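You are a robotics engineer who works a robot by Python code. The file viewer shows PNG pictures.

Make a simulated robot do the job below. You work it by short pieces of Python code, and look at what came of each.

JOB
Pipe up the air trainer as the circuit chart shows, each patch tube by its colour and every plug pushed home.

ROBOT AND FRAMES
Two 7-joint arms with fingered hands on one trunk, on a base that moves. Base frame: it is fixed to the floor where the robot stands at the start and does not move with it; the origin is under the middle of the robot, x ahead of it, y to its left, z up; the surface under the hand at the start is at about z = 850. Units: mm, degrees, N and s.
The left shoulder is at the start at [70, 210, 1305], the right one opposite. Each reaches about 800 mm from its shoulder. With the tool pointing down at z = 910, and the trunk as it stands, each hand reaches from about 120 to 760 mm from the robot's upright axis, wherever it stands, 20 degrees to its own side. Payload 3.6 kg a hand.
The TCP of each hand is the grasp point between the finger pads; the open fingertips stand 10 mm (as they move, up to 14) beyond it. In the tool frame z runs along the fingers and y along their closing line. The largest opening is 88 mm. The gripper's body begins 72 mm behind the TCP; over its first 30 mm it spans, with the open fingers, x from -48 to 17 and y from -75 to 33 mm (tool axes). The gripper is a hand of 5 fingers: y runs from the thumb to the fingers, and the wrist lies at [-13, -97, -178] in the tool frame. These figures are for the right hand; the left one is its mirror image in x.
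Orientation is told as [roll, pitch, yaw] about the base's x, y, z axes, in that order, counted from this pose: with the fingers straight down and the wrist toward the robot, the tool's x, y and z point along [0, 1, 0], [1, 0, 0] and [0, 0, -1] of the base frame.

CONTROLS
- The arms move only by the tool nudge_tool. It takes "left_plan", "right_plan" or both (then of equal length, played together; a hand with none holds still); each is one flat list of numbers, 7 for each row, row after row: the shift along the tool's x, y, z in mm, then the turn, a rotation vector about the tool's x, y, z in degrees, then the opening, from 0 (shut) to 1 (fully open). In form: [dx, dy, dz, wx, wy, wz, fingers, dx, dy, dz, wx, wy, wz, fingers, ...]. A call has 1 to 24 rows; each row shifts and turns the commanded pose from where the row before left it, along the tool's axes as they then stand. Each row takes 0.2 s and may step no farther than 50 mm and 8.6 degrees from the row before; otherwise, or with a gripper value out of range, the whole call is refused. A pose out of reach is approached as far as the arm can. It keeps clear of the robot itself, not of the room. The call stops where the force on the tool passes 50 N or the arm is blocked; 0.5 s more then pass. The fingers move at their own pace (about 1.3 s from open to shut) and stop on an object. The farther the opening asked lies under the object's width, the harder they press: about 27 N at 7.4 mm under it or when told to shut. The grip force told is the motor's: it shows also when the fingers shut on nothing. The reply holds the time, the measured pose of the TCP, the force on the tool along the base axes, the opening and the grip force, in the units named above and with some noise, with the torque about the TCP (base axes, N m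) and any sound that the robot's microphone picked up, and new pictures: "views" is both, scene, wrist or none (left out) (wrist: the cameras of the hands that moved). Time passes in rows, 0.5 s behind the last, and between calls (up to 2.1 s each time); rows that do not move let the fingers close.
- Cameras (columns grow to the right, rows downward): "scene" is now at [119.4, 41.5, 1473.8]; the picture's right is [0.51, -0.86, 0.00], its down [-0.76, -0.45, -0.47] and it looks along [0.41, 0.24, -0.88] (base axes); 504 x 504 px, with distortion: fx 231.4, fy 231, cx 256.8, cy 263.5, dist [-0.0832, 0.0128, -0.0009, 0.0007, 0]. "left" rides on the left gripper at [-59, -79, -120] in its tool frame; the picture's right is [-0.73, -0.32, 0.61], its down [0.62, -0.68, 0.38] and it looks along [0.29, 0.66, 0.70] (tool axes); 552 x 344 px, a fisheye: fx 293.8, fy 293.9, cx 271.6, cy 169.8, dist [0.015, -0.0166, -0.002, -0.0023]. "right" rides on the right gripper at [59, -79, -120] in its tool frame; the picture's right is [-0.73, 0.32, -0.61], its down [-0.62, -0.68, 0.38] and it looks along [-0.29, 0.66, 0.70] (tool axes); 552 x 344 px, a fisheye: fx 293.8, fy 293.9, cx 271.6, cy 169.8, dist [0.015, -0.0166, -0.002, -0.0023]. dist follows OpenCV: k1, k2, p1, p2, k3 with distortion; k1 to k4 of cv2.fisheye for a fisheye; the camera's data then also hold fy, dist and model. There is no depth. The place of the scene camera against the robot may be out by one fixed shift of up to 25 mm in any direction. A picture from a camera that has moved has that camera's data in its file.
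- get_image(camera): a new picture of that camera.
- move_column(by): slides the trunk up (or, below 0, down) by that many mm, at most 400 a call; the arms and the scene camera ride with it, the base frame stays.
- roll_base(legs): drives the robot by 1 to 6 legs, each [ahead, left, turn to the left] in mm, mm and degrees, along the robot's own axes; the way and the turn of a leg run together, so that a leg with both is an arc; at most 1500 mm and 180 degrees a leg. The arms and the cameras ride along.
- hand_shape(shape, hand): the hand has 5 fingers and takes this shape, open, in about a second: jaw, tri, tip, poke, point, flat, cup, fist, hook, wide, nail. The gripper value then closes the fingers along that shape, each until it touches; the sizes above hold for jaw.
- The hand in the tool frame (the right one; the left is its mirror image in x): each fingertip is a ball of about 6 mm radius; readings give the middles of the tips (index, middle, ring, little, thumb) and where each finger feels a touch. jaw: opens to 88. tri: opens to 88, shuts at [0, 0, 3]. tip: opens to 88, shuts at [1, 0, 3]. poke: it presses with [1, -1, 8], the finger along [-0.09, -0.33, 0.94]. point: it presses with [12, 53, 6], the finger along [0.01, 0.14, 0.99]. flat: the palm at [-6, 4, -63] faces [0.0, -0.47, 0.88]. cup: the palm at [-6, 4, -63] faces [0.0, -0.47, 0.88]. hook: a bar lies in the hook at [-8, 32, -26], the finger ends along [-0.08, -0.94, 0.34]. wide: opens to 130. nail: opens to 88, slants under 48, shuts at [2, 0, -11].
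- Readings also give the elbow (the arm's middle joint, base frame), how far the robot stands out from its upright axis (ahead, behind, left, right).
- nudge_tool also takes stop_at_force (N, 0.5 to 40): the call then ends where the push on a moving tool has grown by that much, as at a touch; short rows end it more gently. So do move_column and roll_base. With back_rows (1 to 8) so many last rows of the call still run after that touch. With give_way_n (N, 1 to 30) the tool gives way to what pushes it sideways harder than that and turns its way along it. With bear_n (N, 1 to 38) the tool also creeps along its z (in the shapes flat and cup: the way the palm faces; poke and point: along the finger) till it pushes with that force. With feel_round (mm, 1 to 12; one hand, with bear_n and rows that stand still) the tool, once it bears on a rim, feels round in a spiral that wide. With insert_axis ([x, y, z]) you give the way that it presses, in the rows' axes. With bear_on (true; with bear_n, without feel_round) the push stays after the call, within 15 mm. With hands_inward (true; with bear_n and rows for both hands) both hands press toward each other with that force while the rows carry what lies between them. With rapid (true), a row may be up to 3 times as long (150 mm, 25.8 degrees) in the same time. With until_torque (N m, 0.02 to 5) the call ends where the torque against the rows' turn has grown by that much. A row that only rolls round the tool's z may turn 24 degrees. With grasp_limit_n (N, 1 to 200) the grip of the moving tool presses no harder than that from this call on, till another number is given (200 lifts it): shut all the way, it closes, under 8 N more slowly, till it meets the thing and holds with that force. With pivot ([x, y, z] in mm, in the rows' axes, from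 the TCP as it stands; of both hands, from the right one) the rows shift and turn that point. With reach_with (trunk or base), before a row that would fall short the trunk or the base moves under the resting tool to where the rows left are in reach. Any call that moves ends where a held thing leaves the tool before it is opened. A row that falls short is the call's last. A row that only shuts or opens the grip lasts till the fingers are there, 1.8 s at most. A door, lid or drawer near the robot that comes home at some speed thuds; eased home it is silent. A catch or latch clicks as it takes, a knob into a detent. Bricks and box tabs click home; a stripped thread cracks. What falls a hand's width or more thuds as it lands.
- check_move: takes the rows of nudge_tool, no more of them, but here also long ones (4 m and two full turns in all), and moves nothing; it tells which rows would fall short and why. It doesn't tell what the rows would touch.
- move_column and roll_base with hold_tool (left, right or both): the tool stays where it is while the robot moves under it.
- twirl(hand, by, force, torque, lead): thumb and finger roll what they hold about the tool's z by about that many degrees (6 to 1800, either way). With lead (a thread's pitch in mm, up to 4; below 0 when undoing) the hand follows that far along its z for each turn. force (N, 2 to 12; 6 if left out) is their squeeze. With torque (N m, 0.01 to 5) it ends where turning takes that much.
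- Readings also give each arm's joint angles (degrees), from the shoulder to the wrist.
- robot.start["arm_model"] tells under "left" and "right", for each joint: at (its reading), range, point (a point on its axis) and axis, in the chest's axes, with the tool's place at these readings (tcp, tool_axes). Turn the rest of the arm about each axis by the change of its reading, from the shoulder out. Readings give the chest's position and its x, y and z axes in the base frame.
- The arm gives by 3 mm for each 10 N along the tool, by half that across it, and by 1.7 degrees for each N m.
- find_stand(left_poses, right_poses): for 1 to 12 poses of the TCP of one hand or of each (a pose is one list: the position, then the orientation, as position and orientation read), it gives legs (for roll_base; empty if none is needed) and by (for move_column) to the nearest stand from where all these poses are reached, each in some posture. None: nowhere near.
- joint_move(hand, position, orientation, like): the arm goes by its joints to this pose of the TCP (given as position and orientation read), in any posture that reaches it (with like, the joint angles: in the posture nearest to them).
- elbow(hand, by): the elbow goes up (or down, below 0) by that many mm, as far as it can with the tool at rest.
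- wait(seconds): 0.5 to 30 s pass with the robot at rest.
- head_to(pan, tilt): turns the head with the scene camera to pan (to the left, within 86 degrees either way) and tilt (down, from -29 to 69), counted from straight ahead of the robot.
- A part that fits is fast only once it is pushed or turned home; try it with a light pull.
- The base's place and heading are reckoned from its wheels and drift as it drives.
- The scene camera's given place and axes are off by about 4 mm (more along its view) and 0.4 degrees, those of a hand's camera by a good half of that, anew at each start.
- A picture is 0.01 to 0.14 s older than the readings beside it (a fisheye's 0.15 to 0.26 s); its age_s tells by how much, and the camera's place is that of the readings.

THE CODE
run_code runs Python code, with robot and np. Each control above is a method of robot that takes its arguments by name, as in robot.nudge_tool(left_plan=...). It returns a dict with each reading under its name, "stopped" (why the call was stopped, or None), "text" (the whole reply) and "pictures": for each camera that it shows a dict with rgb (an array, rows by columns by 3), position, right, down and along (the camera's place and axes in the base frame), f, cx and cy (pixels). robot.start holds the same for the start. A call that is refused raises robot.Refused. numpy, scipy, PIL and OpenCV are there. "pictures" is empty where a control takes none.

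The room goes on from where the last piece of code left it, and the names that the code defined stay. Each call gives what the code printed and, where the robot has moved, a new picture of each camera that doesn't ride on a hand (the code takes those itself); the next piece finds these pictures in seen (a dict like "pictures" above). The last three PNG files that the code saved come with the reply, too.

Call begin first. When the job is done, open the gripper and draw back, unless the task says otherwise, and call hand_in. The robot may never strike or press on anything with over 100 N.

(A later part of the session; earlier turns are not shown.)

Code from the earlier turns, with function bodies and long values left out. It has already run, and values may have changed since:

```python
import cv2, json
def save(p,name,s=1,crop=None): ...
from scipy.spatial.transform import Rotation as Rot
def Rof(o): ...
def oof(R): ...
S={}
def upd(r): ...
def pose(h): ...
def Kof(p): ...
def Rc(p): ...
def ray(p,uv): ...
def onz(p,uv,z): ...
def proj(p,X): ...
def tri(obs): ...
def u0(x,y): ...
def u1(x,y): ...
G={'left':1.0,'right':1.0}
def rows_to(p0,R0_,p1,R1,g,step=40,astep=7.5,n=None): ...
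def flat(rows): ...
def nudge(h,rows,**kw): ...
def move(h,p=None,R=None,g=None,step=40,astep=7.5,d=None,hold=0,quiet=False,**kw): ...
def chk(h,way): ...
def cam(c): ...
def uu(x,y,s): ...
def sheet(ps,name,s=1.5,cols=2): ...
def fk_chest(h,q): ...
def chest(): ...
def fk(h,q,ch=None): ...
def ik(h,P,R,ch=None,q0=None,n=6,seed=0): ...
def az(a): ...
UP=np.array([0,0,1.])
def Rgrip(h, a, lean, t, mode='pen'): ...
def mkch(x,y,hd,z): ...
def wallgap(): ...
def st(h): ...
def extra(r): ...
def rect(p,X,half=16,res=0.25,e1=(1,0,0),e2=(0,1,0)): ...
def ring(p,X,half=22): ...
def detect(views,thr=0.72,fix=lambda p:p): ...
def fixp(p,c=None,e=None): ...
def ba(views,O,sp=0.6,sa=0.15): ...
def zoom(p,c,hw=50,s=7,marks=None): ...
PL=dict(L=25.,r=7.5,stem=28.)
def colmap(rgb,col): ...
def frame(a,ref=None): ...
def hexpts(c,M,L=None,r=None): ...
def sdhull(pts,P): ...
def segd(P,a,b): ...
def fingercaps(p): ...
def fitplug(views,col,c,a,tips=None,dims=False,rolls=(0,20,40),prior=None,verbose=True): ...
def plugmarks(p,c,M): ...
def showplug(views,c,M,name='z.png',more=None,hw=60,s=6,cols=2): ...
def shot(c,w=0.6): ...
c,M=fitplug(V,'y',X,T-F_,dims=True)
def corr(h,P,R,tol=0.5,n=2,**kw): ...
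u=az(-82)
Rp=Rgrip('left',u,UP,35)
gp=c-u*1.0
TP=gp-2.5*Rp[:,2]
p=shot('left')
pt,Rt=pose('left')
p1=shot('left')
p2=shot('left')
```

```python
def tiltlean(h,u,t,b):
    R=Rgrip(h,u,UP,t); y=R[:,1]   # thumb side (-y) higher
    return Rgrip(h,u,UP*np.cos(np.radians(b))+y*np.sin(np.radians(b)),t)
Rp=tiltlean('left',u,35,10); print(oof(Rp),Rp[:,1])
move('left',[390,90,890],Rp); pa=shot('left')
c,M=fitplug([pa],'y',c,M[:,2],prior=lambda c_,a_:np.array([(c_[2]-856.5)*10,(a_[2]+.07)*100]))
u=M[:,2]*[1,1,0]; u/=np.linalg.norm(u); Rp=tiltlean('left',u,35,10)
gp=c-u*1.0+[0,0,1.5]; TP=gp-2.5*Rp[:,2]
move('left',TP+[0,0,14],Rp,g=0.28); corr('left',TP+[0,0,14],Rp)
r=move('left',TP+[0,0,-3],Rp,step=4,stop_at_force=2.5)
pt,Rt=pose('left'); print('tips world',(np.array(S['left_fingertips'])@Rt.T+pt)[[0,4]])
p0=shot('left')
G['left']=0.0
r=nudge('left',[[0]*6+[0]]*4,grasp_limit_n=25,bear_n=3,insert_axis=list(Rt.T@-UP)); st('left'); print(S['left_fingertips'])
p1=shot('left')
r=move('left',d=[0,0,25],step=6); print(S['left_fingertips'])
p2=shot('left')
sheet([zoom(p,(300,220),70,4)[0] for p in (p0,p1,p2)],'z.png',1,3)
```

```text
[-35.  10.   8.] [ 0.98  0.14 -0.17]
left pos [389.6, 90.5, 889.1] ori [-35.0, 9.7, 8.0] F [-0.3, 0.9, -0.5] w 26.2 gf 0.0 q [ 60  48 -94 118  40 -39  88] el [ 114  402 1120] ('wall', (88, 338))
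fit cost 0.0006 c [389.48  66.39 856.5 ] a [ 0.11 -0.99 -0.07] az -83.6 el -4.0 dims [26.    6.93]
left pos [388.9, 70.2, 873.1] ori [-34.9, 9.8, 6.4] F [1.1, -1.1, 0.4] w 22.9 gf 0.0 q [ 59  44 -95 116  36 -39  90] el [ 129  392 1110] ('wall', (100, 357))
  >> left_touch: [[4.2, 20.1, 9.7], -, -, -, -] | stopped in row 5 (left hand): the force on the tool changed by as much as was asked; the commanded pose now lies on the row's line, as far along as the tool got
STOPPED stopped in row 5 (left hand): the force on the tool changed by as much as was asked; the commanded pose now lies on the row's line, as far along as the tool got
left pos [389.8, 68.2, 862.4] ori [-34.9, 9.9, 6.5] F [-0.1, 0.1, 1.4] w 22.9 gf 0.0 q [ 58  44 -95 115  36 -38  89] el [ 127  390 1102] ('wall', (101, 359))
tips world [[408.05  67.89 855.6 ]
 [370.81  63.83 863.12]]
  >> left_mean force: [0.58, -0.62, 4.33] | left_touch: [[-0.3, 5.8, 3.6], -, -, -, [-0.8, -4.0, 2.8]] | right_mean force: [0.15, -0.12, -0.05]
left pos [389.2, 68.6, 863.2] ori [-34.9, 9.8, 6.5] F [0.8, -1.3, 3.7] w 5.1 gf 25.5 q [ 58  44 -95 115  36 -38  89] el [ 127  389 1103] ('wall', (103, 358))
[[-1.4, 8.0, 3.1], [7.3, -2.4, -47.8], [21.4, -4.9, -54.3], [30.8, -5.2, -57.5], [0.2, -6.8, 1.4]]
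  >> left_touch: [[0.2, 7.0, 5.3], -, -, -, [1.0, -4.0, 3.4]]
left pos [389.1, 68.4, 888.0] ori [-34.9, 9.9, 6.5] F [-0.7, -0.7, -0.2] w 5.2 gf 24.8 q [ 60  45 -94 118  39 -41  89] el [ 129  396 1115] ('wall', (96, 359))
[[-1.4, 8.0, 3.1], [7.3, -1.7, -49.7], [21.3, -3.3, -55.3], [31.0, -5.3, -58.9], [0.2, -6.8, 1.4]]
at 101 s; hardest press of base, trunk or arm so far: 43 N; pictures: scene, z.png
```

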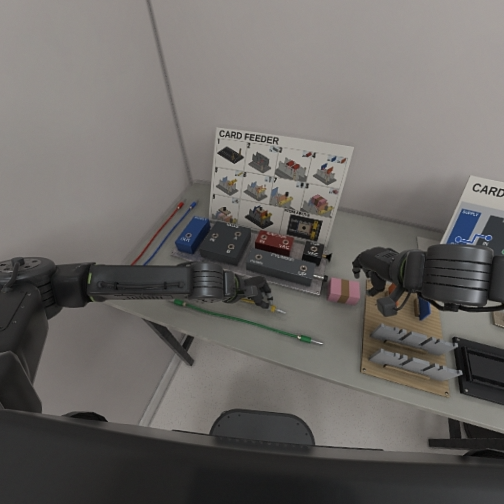

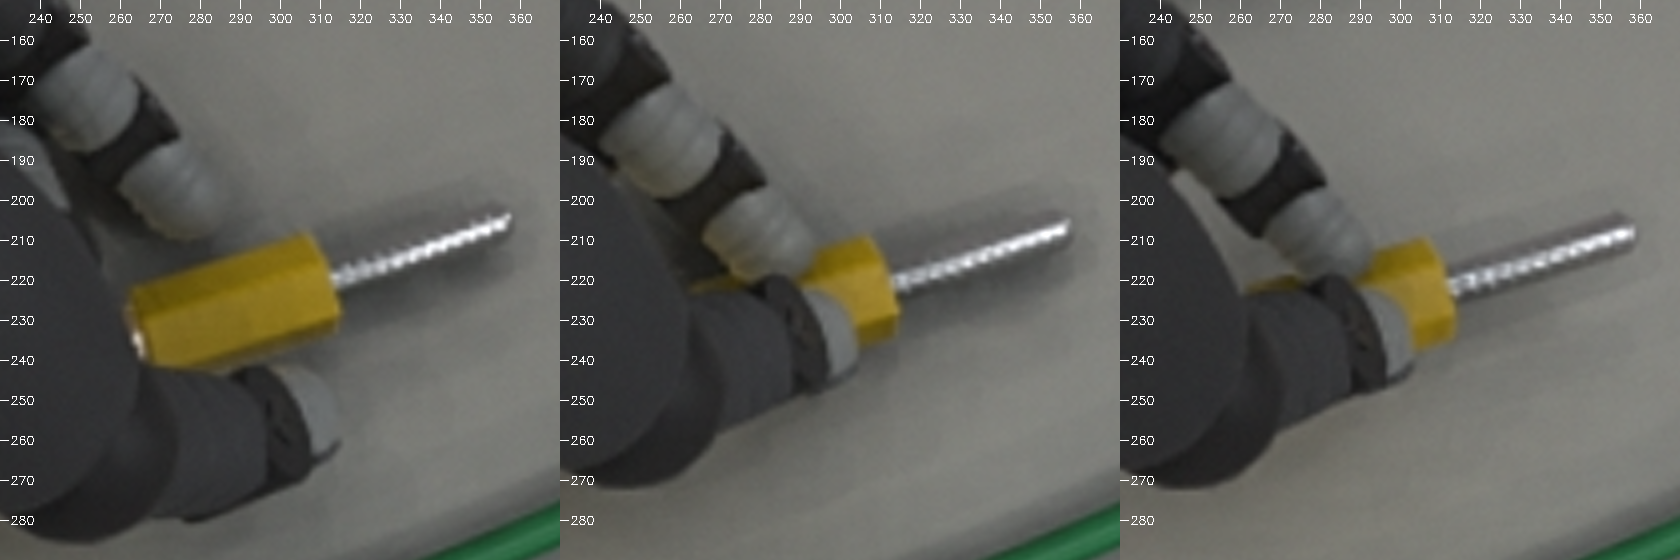

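```python
move('left',[420,130,970],[0,5,0],step=20,astep=6)
move('left',[480,170,1000],[50,0,-55],step=20,astep=6)
pl=shot('left'); pr=shot('right',0); sheet([pl,pr],'q.png',2,1)
save(cam('scene'),'s.png',4,(90,130,370,350))
```

```text
>> stopped in row 7 (left hand): the held thing left the tool; the commanded pose is now the measured one
STOPPED stopped in row 7 (left hand): the held thing left the tool; the commanded pose is now the measured one
left pos [413.9, 118.0, 956.3] ori [-6.1, 5.6, 1.2] F [0.2, -0.9, -0.6] w 0.0 gf 17.3 q [ 79  40 -97 122  47 -66  74] el [ 174  392 1183] ('wall', (105, 385))
left pos [479.6, 170.7, 998.7] ori [49.7, -0.1, -55.0] F [0.0, 0.6, 0.4] w 0.0 gf 24.7 q [  91   44 -114  123   11  -48   27] el [ 164  404 1229] ('wall', (92, 354))
at 107 s; hardest press of base, trunk or arm so far: 43 N; pictures: scene, q.png, s.png
```

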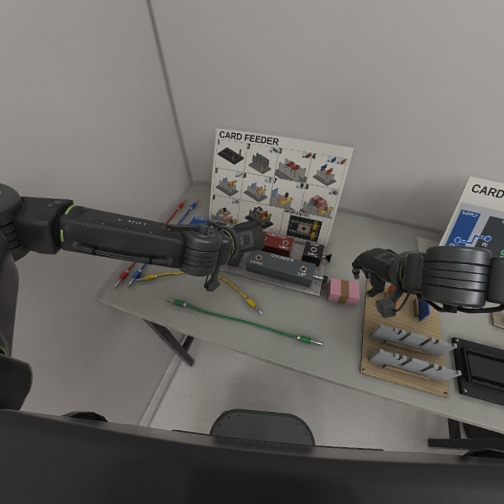

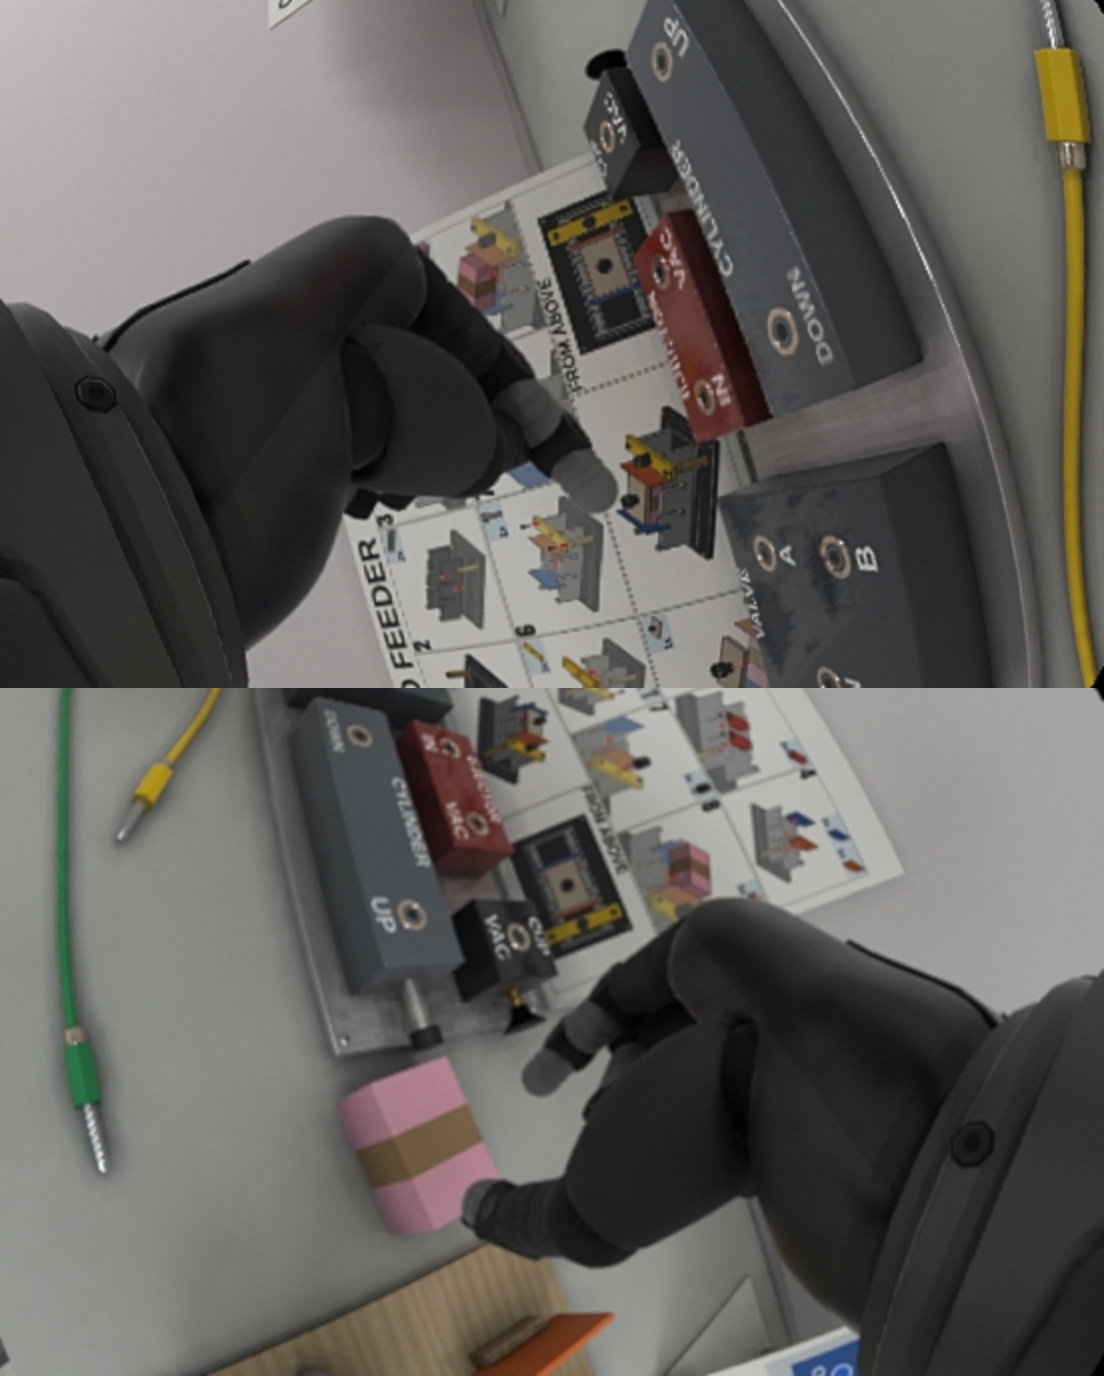

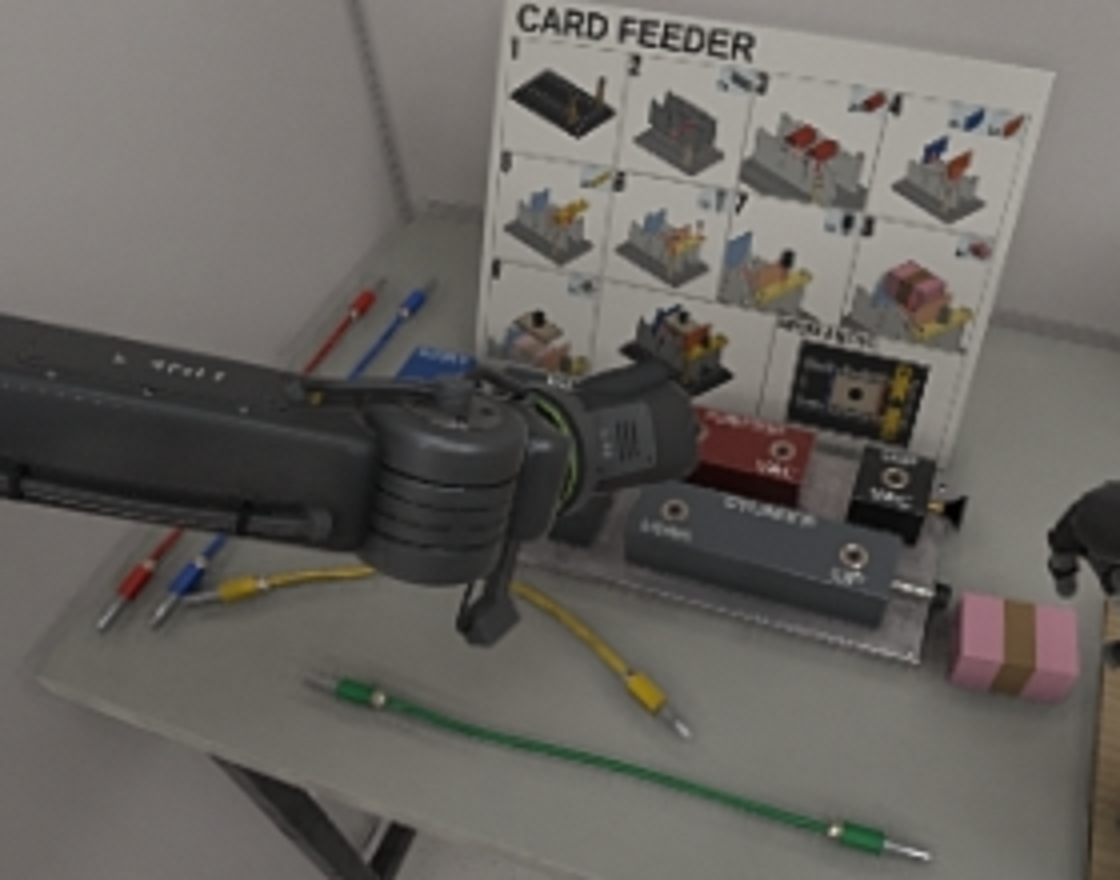

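```python
class Stop(Exception): pass
def nudge(h,rows,ok=False,**kw):
    r=None
    for i in range(0,len(rows),24):
        r=upd(robot.nudge_tool(**{h+'_plan':flat(rows[i:i+24])},**kw)); extra(r)
        if r['stopped']:
            if ok or 'as much as was asked' in r['stopped']: break
            st(h); raise Stop(r['stopped'])
    return r
def extra(r):
    out=[]
    for l in r['text'].split('\n'):
        k=l.split(':')[0]
        if k in robot.start or k.startswith(('hardest','stops so far')) or 'joints allow' in k: continue
        out.append(l.split('; the commanded')[0])
    if out: print('  >>',' | '.join(out))
def upd(r):
    for h in('left','right'):
        if h+'_position' in r: S.pop(h+'_touch',None); S.pop(h+'_mean force',None)
    for k,v in r.items():
        if k not in('pictures',): S[k]=v
    return r
G['left']=0.35; nudge('left',[[0]*6+[.35]]*2)
upd(robot.hand_shape(shape='tri',hand='left')); nudge('left',[[0]*6+[.35]]*2)
c0=onz(pl,uu(1061,95,2),856.5); T0=onz(pl,uu(1047,0,2),855); print(c0,T0)
c,M=fitplug([pl,pr],'y',c0,T0-c0)
u=M[:,2]*[1,1,0]; u/=np.linalg.norm(u); Rp=tiltlean('left',u,5,4); print(oof(Rp))
move('left',c+[0,0,45]-u*20,Rp,step=25); pa=shot('left')
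c,M=fitplug([pa,pl],'y',c,M[:,2]); showplug([pa,pl],c,M)
```

```text
>> left_mean force: [0.1, -0.21, -0.11] | right_mean force: [-0.08, 0.0, 0.04]
  >> left_mean force: [-0.02, 0.07, 0.02] | right_mean force: [-0.05, 0.02, -0.09]
[392.72 120.83 856.5 ] [380.7   95.16 855.  ]
fit cost 0.0039 c [393.18 120.65 854.66] a [-0.37 -0.93 -0.06] az -111.7 el -3.3 dims [26.    6.94]
[ -5.    4.  -21.7]
left pos [402.4, 139.6, 898.0] ori [-5.4, 3.7, -21.6] F [0.2, 0.3, 0.6] w 30.0 gf 0.0 q [  81   45 -110  116   50  -41   49] el [ 155  409 1189] ('wall', (86, 335))
fit cost 0.0132 c [393.17 121.44 857.61] a [-0.37 -0.93 -0.07] az -111.8 el -3.8 dims [26.    6.93]
crop origin (np.int64(303), np.int64(152), 6)
crop origin (np.int64(466), np.int64(-34), 6)
at 115 s; hardest press of base, trunk or arm so far: 43 N; pictures: scene, z.png
```

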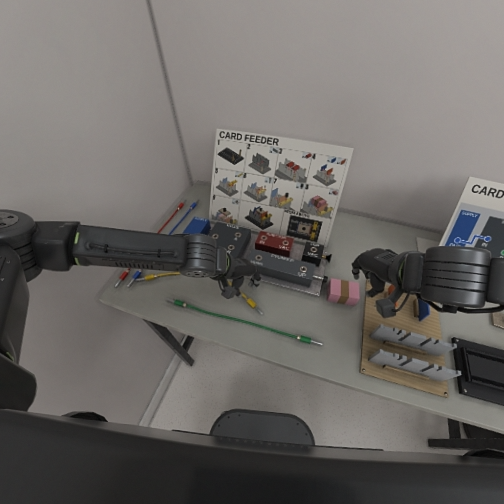

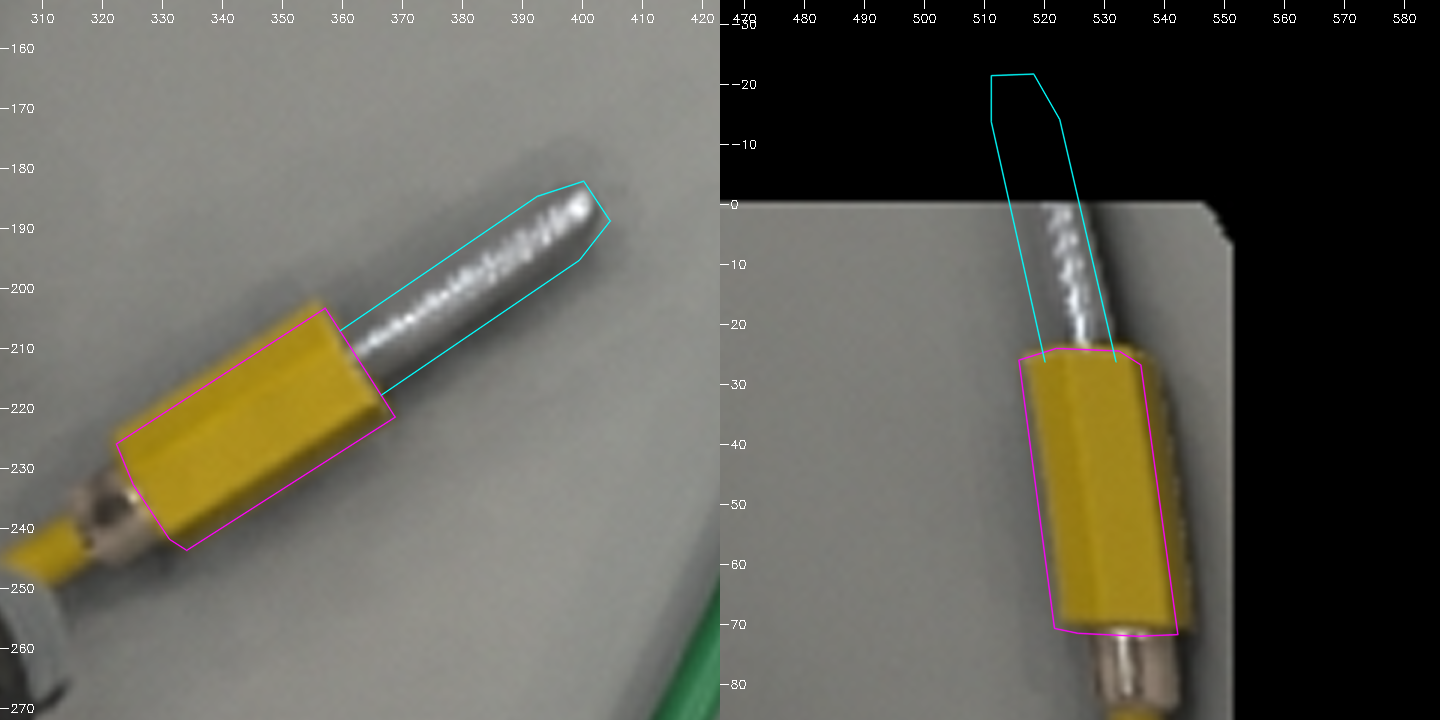

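```python
ontable=lambda c_,a_:np.array([(c_[2]-856.5)*10,(a_[2]+.06)*100])
c,M=fitplug([pa],'y',c,M[:,2],prior=ontable)
u=M[:,2]*[1,1,0]; u/=np.linalg.norm(u); Rp=tiltlean('left',u,3,4)
TP=c-u*1.0+[0,0,3]
move('left',TP+[0,0,14],Rp,g=0.28); corr('left',TP+[0,0,14],Rp)
r=move('left',TP+[0,0,-4],Rp,step=4,stop_at_force=2.5)
pt,Rt=pose('left'); print('tips world',(np.array(S['left_fingertips'])@Rt.T+pt)[[0,1,4]])
p0=shot('left')
G['left']=0.0
r=nudge('left',[[0]*6+[0]]*4,grasp_limit_n=12,bear_n=3); st('left'); print(S['left_fingertips'])
p1=shot('left')
r=move('left',d=[0,0,15],step=5); print(S['left_fingertips'])
p2=shot('left')
sheet([zoom(p,(300,220),70,4)[0] for p in (p0,p1,p2)],'z.png',1,3)
```

```text
fit cost 0.0016 c [394.89 121.37 856.5 ] a [-0.38 -0.92 -0.06] az -112.2 el -3.4 dims [26.    6.93]
left pos [394.5, 122.4, 873.6] ori [-2.8, 3.9, -22.1] F [-0.4, -0.4, 0.2] w 24.4 gf 0.0 q [  76   42 -109  116   41  -44   54] el [ 166  396 1168] ('wall', (101, 357))
  >> left_touch: [-, [10.5, 15.9, 9.9], -, -, -] | stopped in row 5 (left hand): the force on the tool changed by as much as was asked
left pos [393.4, 122.7, 861.9] ori [-2.8, 4.1, -22.2] F [1.1, -0.6, 0.8] w 24.4 gf 0.0 q [  74   41 -109  114   39  -44   54] el [ 163  391 1159] ('wall', (105, 359))
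tips world [[407.28 109.89 858.35]
 [412.16 122.02 857.51]
 [376.34 130.04 860.2 ]]
  >> left_mean force: [-0.62, 0.76, 3.8] | left_touch: [[-7.2, 6.6, 4.8], [7.0, 7.2, 5.0], -, -, [0.9, -6.7, 3.9]] | right_mean force: [-0.27, -0.15, 0.07]
left pos [394.2, 121.6, 862.5] ori [-2.8, 4.1, -22.1] F [0.8, 0.4, 2.7] w 8.2 gf 12.4 q [  74   41 -109  114   39  -44   54] el [ 163  391 1159] ('wall', (105, 359))
[[-7.6, 10.4, 3.0], [7.0, 9.6, 3.4], [20.7, -6.3, -53.0], [30.3, -6.6, -57.6], [-0.1, -11.3, 3.9]]
  >> left_touch: [[-7.4, 6.1, 4.6], [5.3, 7.6, 7.1], -, -, [0.3, -4.6, 3.9]]
left pos [394.7, 122.8, 876.5] ori [-2.8, 4.0, -22.1] F [0.6, -0.1, -0.4] w 6.0 gf 12.1 q [  76   42 -108  116   41  -45   53] el [ 163  395 1168] ('wall', (101, 358))
[[-7.1, 9.3, 3.7], [8.1, 8.9, 2.3], [21.5, -3.8, -53.8], [29.8, -4.4, -58.1], [-0.8, -7.4, 2.4]]
at 124 s; hardest press of base, trunk or arm so far: 43 N; pictures: scene, z.png
```

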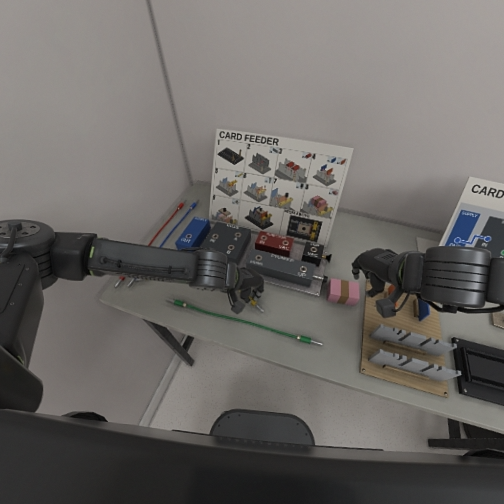

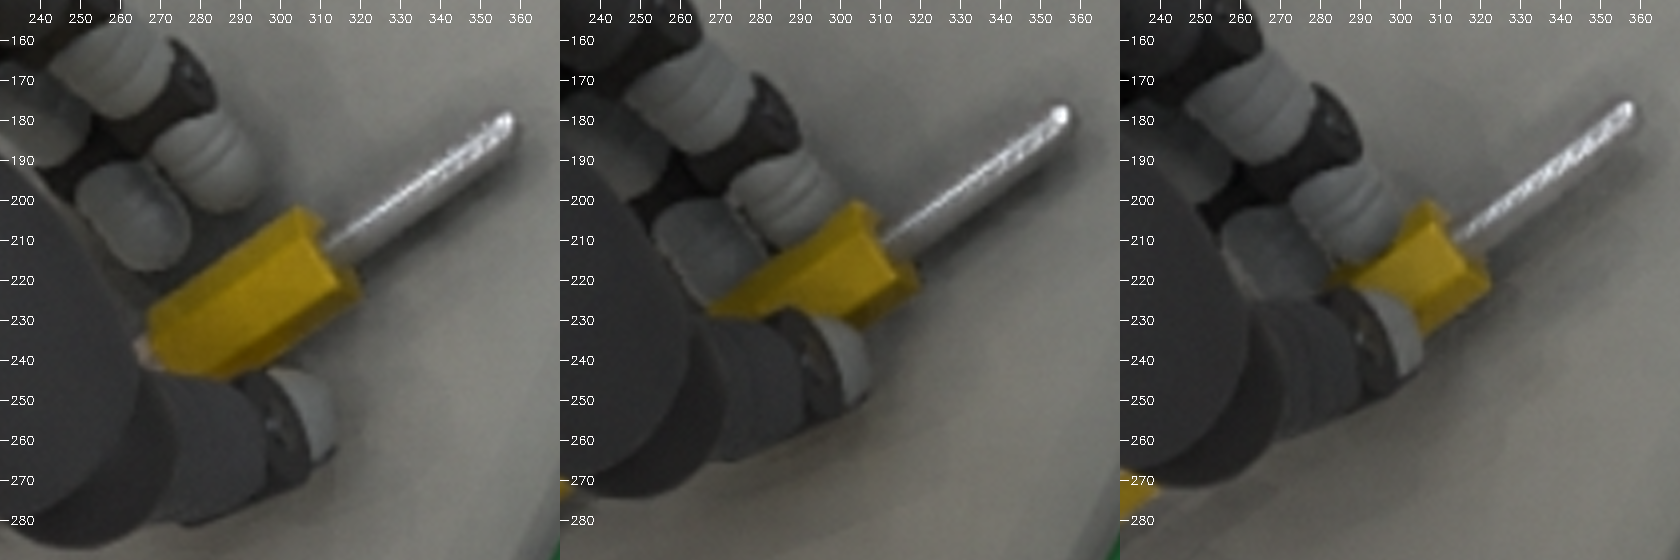

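```python
upd(robot.hand_shape(shape='nail',hand='right'))
ims=[]
for g in (0.4,0.28,0.2,0.12):
    G['right']=g; r=upd(robot.nudge_tool(right_plan=[0]*6+[g])); print(g,S['right_grip_width'],S['right_fingertips'][0],S['right_fingertips'][4],'| left',S['left_grip_width'],S.get('left_touch'))
    ims.append(zoom(cam('right'),(265,215),70,3)[0])
Z=[]
P0,Ra=pose('left')
for rv in ([0,0,25],[0,0,-20],[0,0,0]):
    move('left',P0,Rot.from_rotvec(np.radians(rv)).as_matrix()@Ra,astep=5,quiet=True); print(S['left_grip_width']); Z.append(zoom(shot('left'),(300,220),70,3)[0])
move('left',P0+[0,0,25],Rot.from_rotvec(np.radians(20)*Ra[:,1]).as_matrix()@Ra,astep=5); Z.append(zoom(shot('left'),(300,220),70,3)[0])
sheet(ims+Z,'z.png',1,4)
```

```text
0.4 35.8 [0.8, 23.3, -10.7] [1.7, -24.0, -12.1] | left 0.0 None
0.28 29.0 [0.3, 20.6, -11.2] [0.4, -21.1, -12.2] | left 0.0 None
0.2 17.1 [2.0, 14.7, -10.4] [2.5, -14.8, -12.5] | left 0.0 None
0.12 9.9 [2.3, 10.8, -10.0] [1.2, -11.7, -12.1] | left 0.0 None
0.0
0.0
0.0
left pos [395.6, 124.0, 899.7] ori [17.2, 3.6, -21.9] F [-0.1, 0.5, -1.2] w 0.0 gf 12.1 q [  77   36 -110  123   27  -68   58] el [ 190  373 1174] ('wall', (126, 412))
at 141 s; hardest press of base, trunk or arm so far: 43 N; pictures: scene, z.png
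```

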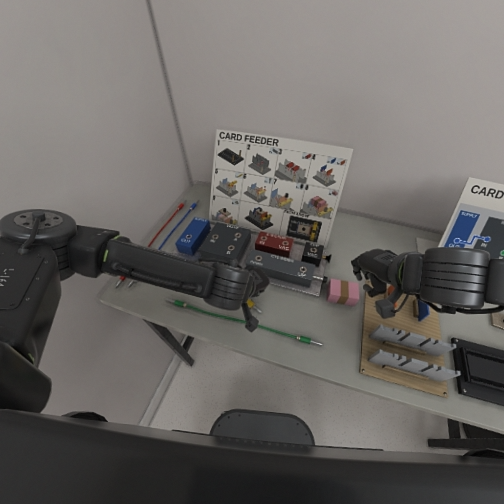

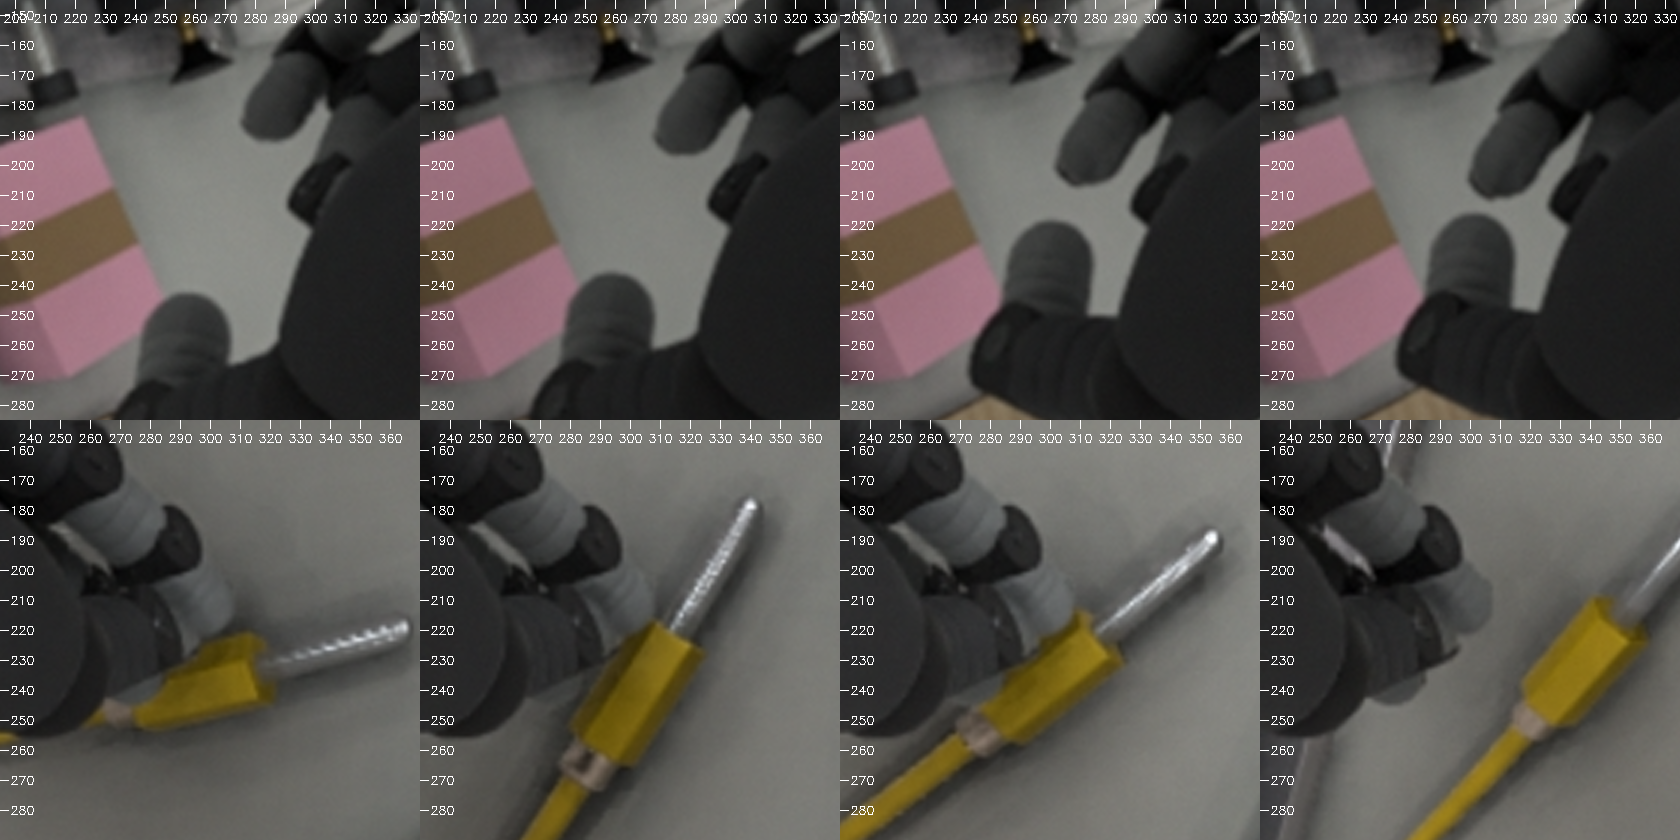

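```python
G['left']=0.3; nudge('left',[[0]*6+[.3]])
upd(robot.hand_shape(shape='nail',hand='left')); G['left']=0.3; nudge('left',[[0]*6+[.3]])
def findtable(h,col,c,a,show=False):
    p=shot(h); c,M=fitplug([p],col,np.r_[c[:2],856.5],a,prior=ontable); u=M[:,2]*[1,1,0]; u/=np.linalg.norm(u)
    if show: showplug([p],c,M)
    return c,M,u
Rp=tiltlean('left',u,0,0)
move('left',c+[0,0,30]-u*15,Rp)
c,M,u=findtable('left','y',c,u,True)
def nailpick(h,P,u,t=0,g=0.28,F=5,R=None,lift=16):
    R=Rgrip(h,u,UP,t) if R is None else R
    G[h]=g; nudge(h,[[0]*6+[g]]); tp=np.array(S[h+'_fingertips']); mid=(tp[0]+tp[4])/2
    TP=np.r_[P[:2],850+10]-R@mid
    move(h,TP+[0,0,14],R,quiet=True); corr(h,TP+[0,0,14],R)
    move(h,TP+[0,0,-8],R,step=4,stop_at_force=2.5)
    pt,Rt=pose(h); print('tips world',(np.array(S[h+'_fingertips'])@Rt.T+pt)[[0,4]]); ims=[shot(h)]
    G[h]=0.0; nudge(h,[[0]*6+[0]]*4,grasp_limit_n=F,bear_n=3,insert_axis=list(Rt.T@-UP)); st(h); print(S[h+'_fingertips']); ims.append(shot(h))
    if lift: move(h,d=[0,0,lift],step=8); print(S[h+'_fingertips']); ims.append(shot(h))
    sheet([zoom(p,(290 if h=='left' else 260,220),70,4)[0] for p in ims],'n.png',1,3)
nailpick('left',c,u)
```

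```text
>> left_mean force: [0.08, -0.07, -0.01] | right_mean force: [-0.07, -0.15, -0.12]
  >> left_mean force: [-0.12, 0.11, 0.01] | right_mean force: [0.11, -0.05, -0.07]
left pos [400.3, 132.7, 888.5] ori [0.1, 0.1, -22.5] F [0.6, -0.3, 0.0] w 26.0 gf 0.0 q [  75   45 -107  118   36  -45   54] el [ 150  402 1173] ('wall', (92, 350))
fit cost 0.0030 c [393.48 128.97 856.5 ] a [ 0.33  0.94 -0.06] az 71.0 el -3.4 dims [26.    6.93]
crop origin (np.int64(253), np.int64(186), 6)
  >> left_mean force: [0.07, -0.38, 0.08] | right_mean force: [-0.01, 0.0, 0.26]
  >> left_touch: [[-5.1, 15.5, -3.8], -, -, -, -] | stopped in row 6 (left hand): the force on the tool changed by as much as was asked
left pos [392.2, 128.1, 845.6] ori [-0.3, -0.6, 161.4] F [0.8, 1.0, 0.6] w 24.5 gf 0.0 q [  90   -3 -138   70  126  -81 -162] el [ 304  211 1220] ('wall', (302, 468))
tips world [[376.   135.7  857.2 ]
 [410.5  124.41 857.02]]
  >> left_mean force: [0.09, 0.7, 3.51] | left_touch: [[-4.1, 5.8, -9.8], -, -, -, [-1.4, -9.0, -9.9]] | right_mean force: [-0.14, -0.05, -0.02]
left pos [392.0, 128.0, 845.1] ori [-0.3, -0.3, 161.4] F [0.4, -0.1, 4.3] w 9.6 gf 4.8 q [  90   -3 -138   69  126  -81 -162] el [ 304  213 1219] ('wall', (300, 467))
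[[-2.7, 9.1, -10.9], [7.0, -3.4, -46.9], [20.3, -5.2, -52.9], [31.7, -6.3, -58.0], [-2.4, -13.6, -11.7]]
  >> left_touch: [[-2.9, 5.3, -12.7], -, -, -, [-2.8, -9.4, -9.2]]
left pos [392.2, 128.3, 859.7] ori [-0.3, -0.4, 161.4] F [-0.2, 0.0, 0.1] w 8.5 gf 5.2 q [  92   -3 -138   71  127  -81 -162] el [ 303  213 1234] ('wall', (300, 468))
[[-2.6, 9.1, -10.6], [7.7, -2.3, -47.9], [20.9, -4.4, -54.2], [31.3, -4.6, -57.9], [-2.4, -13.6, -11.7]]
at 163 s; hardest press of base, trunk or arm so far: 43 N; pictures: scene, z.png, n.png
```

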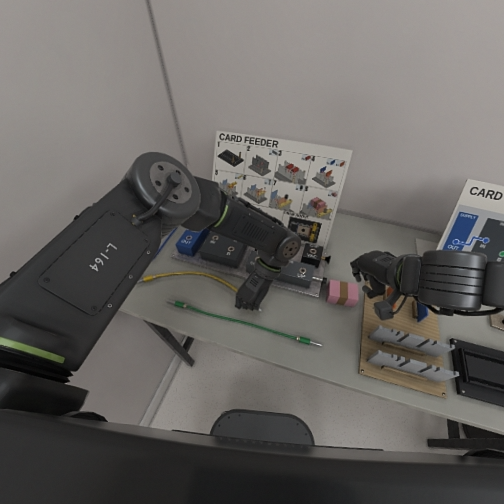

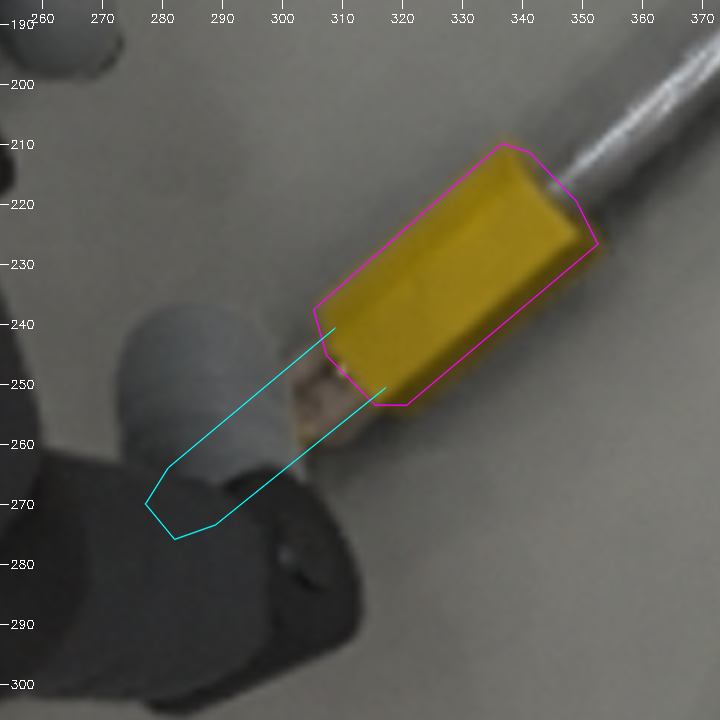

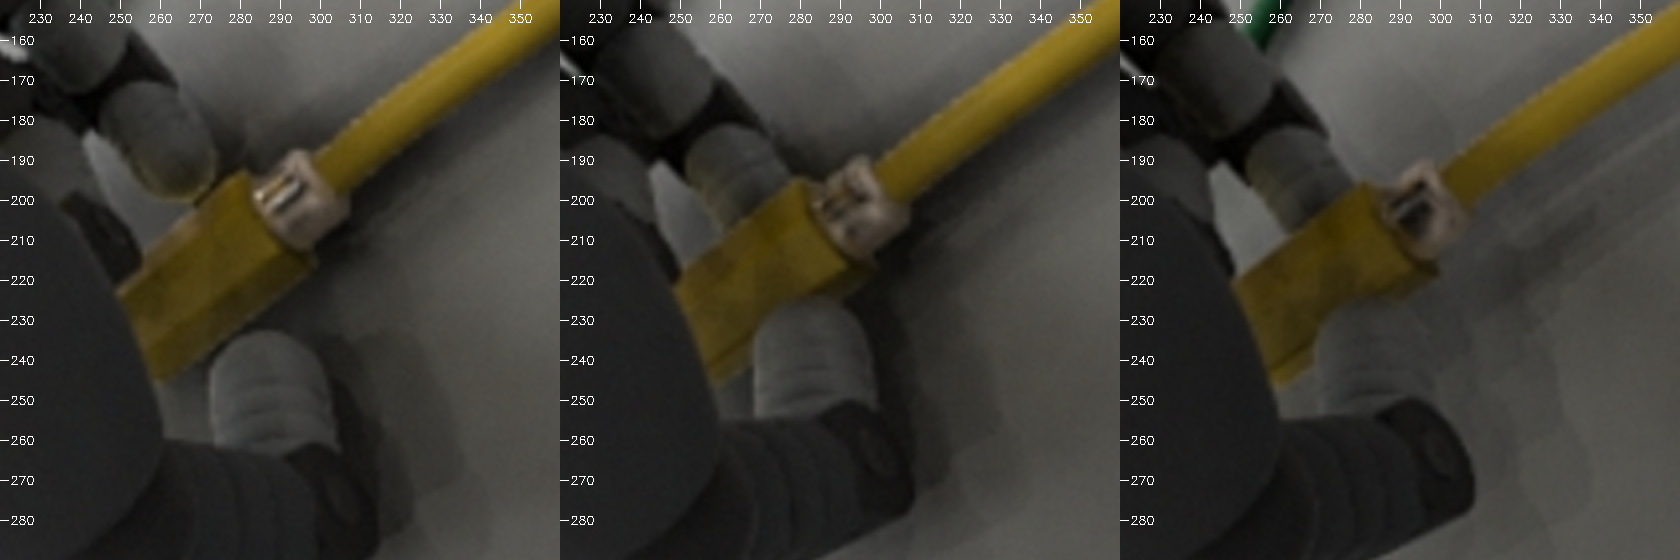

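```python
ims=[]
for k in range(2):
    upd(robot.wait(seconds=6)); print(S['left_grip_width'],S.get('left_touch'),S['left_fingertips'][0],S['left_fingertips'][4]); ims.append(zoom(shot('left',0),(290,220),70,4)[0])
P0,Ra=pose('left')
move('left',P0+[0,0,10],Rot.from_rotvec(np.radians([0,0,25])).as_matrix()@Ra,astep=5); ims.append(zoom(shot('left'),(290,220),70,4)[0])
sheet(ims,'n.png',1,3)
```

```text
8.5 [[-3.2, 4.9, -11.9], None, None, None, [-1.5, -9.3, -9.5]] [-2.6, 9.1, -10.6] [-2.4, -13.6, -11.7]
8.5 [[-3.4, 5.6, -10.8], None, None, None, [-2.5, -9.2, -11.9]] [-2.6, 9.1, -10.6] [-2.1, -13.6, -12.0]
  >> left_touch: [[-3.5, 4.2, -12.7], -, -, -, [-2.4, -8.5, -9.9]]
left pos [392.3, 127.3, 869.6] ori [-0.4, -0.3, -173.8] F [-0.2, -0.1, 0.2] w 8.6 gf 5.1 q [  90    5 -132   70  133  -80 -146] el [ 291  250 1228] ('wall', (262, 429))
at 177 s; hardest press of base, trunk or arm so far: 43 N; pictures: scene, n.png
```

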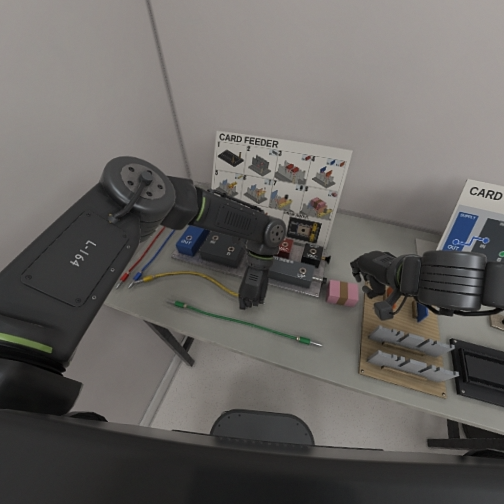

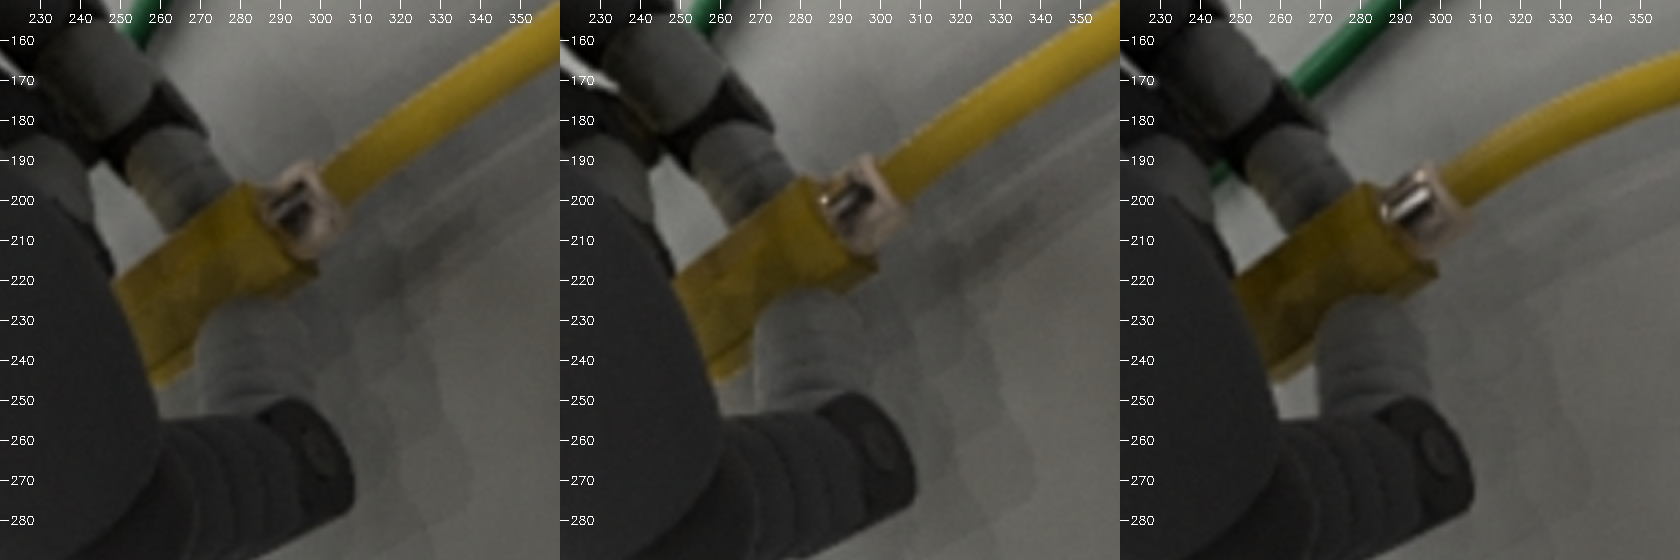

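```python
P0,Ra=pose('left')
move('left',[395,110,852],Ra,step=8); move('left',d=[0,0,-8],step=3,stop_at_force=1.5)
G['left']=0.3; nudge('left',[[0]*6+[.3]]); move('left',d=[0,0,25],step=10); move('left',d=[0,0,30])
for y in(-120,-60,0): move('left',[395,120,900],[0,0,y])
_move=move
def move(h,p=None,R=None,big=False,**kw):
    if R is not None and not big:
        Rr=Rof(R) if np.shape(R)==(3,) else R
        a=np.degrees(Rot.from_matrix(pose(h)[1].T@Rr).magnitude())
        if a>100: raise Stop('turn of %.0f deg refused'%a)
    return _move(h,p,R,**kw)
def findtable(h,col,c,a,show=True):
    p=shot(h); a=np.array(a,float); c=np.r_[c[:2],856.5]
    # coarse: thickest blob of the colour near the guess
    im,g=rect(p,c,half=40,res=0.5); m=(colmap(im,col)>10).astype(np.uint8); dt=cv2.distanceTransform(m,cv2.DIST_L2,5)*0.5
    k=dt>max(4.3,dt.max()*.75); n,lab=cv2.connectedComponents(k.astype(np.uint8)); best=None
    for i in range(1,n):
        yy,xx=np.nonzero(lab==i); q=np.array([g[xx].mean(),g[yy].mean(),0])
        if best is None or np.linalg.norm(q)<np.linalg.norm(best): best=q
    if best is None: raise Stop('plug not seen')
    a0=a/np.linalg.norm(a)
    c,M=fitplug([p],col,c+best,a,prior=lambda c_,a_:np.r_[ontable(c_,a_),(a_-a0)*1.0]); u=M[:,2]*[1,1,0]; u/=np.linalg.norm(u)
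    if show: showplug([p],c,M)
    if u@a0<0.8: raise Stop('direction differs')
    return c,M,u
c,M,u=findtable('left','y',[395,110],az(-85))
```

```text
>> left_touch: [[-3.2, 4.6, -12.2], -, -, -, [-1.9, -9.2, -9.8]]
left pos [394.2, 110.0, 852.2] ori [-0.4, -0.4, -173.8] F [0.5, -0.4, 0.3] w 8.6 gf 4.7 q [  87    2 -132   66  132  -80 -145] el [ 296  234 1209] ('wall', (277, 443))
  >> left_touch: [[-2.8, 4.6, -12.9], -, -, -, [-1.8, -9.0, -10.0]] | stopped in row 3 (left hand): the force on the tool changed by as much as was asked
left pos [394.8, 110.3, 845.9] ori [-0.4, -0.3, -173.8] F [0.0, 0.5, 0.3] w 8.7 gf 4.7 q [  86    2 -132   65  132  -80 -146] el [ 295  233 1205] ('wall', (279, 444))
  >> left_mean force: [0.11, -0.2, 0.05] | right_mean force: [-0.16, -0.11, -0.05]
left pos [394.1, 111.7, 870.6] ori [-0.4, -0.3, -173.8] F [0.3, 0.1, -0.7] w 26.7 gf 0.1 q [  89    4 -130   70  132  -81 -143] el [ 296  240 1222] ('wall', (272, 445))
left pos [394.2, 111.7, 901.9] ori [-0.4, -0.3, -173.8] F [-0.9, 1.8, 0.0] w 26.7 gf 0.1 q [  95    4 -131   74  136  -81 -143] el [ 294  242 1249] ('wall', (269, 444))
left pos [394.4, 118.4, 899.9] ori [0.1, -0.3, -120.0] F [1.3, 0.3, -0.3] w 26.7 gf 0.0 q [  91   24 -121   86  137  -60 -103] el [ 240  338 1224] ('wall', (167, 351))
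left pos [397.1, 119.4, 899.1] ori [0.2, 0.3, -60.1] F [-0.1, 0.1, -0.2] w 27.1 gf 0.0 q [ 105   30 -140  110  106  -10  -21] el [ 211  363 1284] ('wall', (139, 327))
left pos [394.8, 120.9, 901.9] ori [-0.3, -0.2, 0.4] F [-0.7, 0.1, 0.0] w 27.1 gf 0.0 q [  73   40 -104  125   26  -68   82] el [ 170  388 1156] ('wall', (108, 395))
fit cost 0.0021 c [397.65 110.65 856.5 ] a [ 0.03 -1.   -0.06] az -88.6 el -3.4 dims [26.    6.93]
crop origin (np.int64(291), np.int64(156), 6)
at 192 s; hardest press of base, trunk or arm so far: 43 N; pictures: scene, z.png
```

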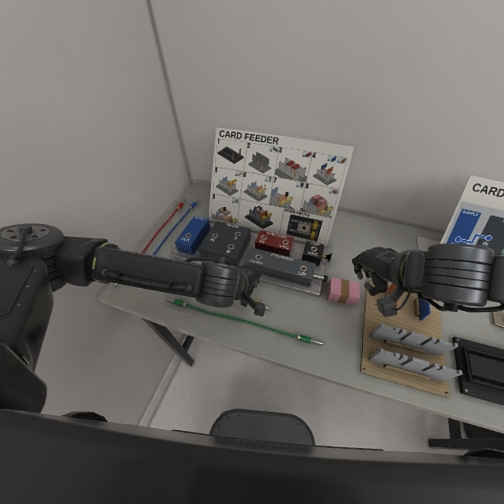

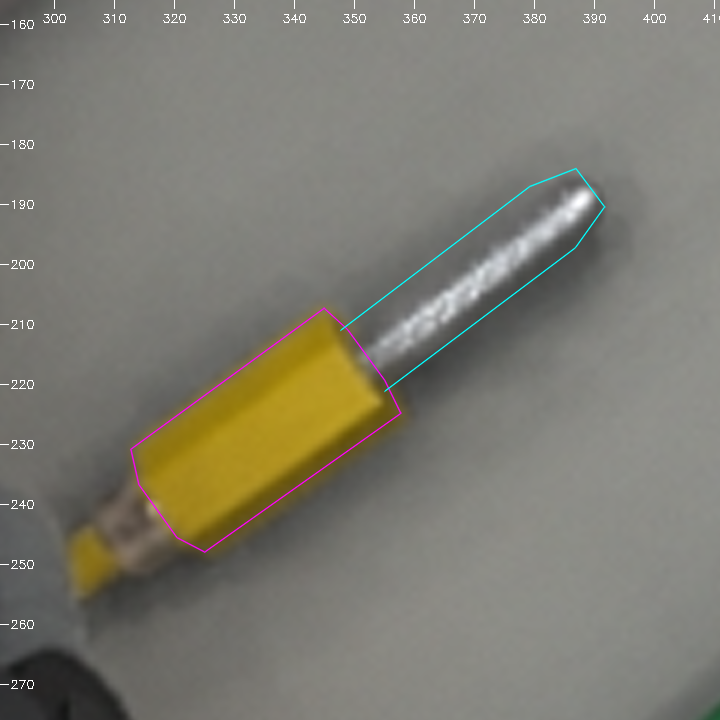

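```python
move('left',c+[0,0,25],Rgrip('left',u,UP,25))
nailpick('left',c-u*1.5,u,t=25)
```

```text
left pos [396.1, 110.7, 882.3] ori [-24.8, 0.5, 1.5] F [0.8, -0.2, 0.7] w 27.1 gf 0.0 q [  64   49 -100  119   30  -39   84] el [ 120  408 1136] ('wall', (82, 336))
  >> left_mean force: [0.11, -0.15, 0.27] | right_mean force: [-0.09, 0.17, 0.18]
  >> left_touch: [-, [10.7, -0.7, -21.2], -, -, -] | stopped in row 6 (left hand): the force on the tool changed by as much as was asked
left pos [398.4, 109.3, 846.8] ori [-25.1, 0.1, 1.5] F [1.0, -0.1, 0.5] w 24.9 gf 0.0 q [  60   46 -100  113   24  -35   86] el [ 123  397 1113] ('wall', (94, 336))
tips world [[416.95 112.37 857.7 ]
 [379.53 112.25 857.25]]
  >> left_mean force: [-0.47, 0.73, 3.74] | left_touch: [[-3.0, 5.3, -9.9], -, -, -, [-1.4, -10.3, -10.6]] | right_mean force: [0.36, -0.2, -0.15]
left pos [398.3, 109.6, 845.6] ori [-25.1, 0.0, 1.7] F [-0.6, 0.4, 2.8] w 8.4 gf 5.2 q [  60   46 -100  113   24  -35   86] el [ 123  400 1115] ('wall', (91, 335))
[[-2.5, 6.2, -10.5], [7.1, -2.0, -48.4], [21.2, -4.9, -53.7], [31.7, -5.2, -58.1], [-2.0, -15.3, -11.8]]
  >> left_touch: [[-3.2, 4.1, -11.7], -, -, -, [-2.2, -10.7, -10.2]]
left pos [397.8, 109.6, 861.5] ori [-25.1, 0.1, 1.7] F [0.6, 0.4, -0.2] w 7.7 gf 5.3 q [  62   47 -100  115   26  -36   85] el [ 118  404 1122] ('wall', (87, 336))
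[[-2.5, 6.2, -10.5], [7.1, -2.0, -48.4], [21.3, -4.2, -53.8], [31.7, -5.2, -58.1], [-1.6, -15.0, -11.6]]
at 204 s; hardest press of base, trunk or arm so far: 43 N; pictures: scene, n.png
```

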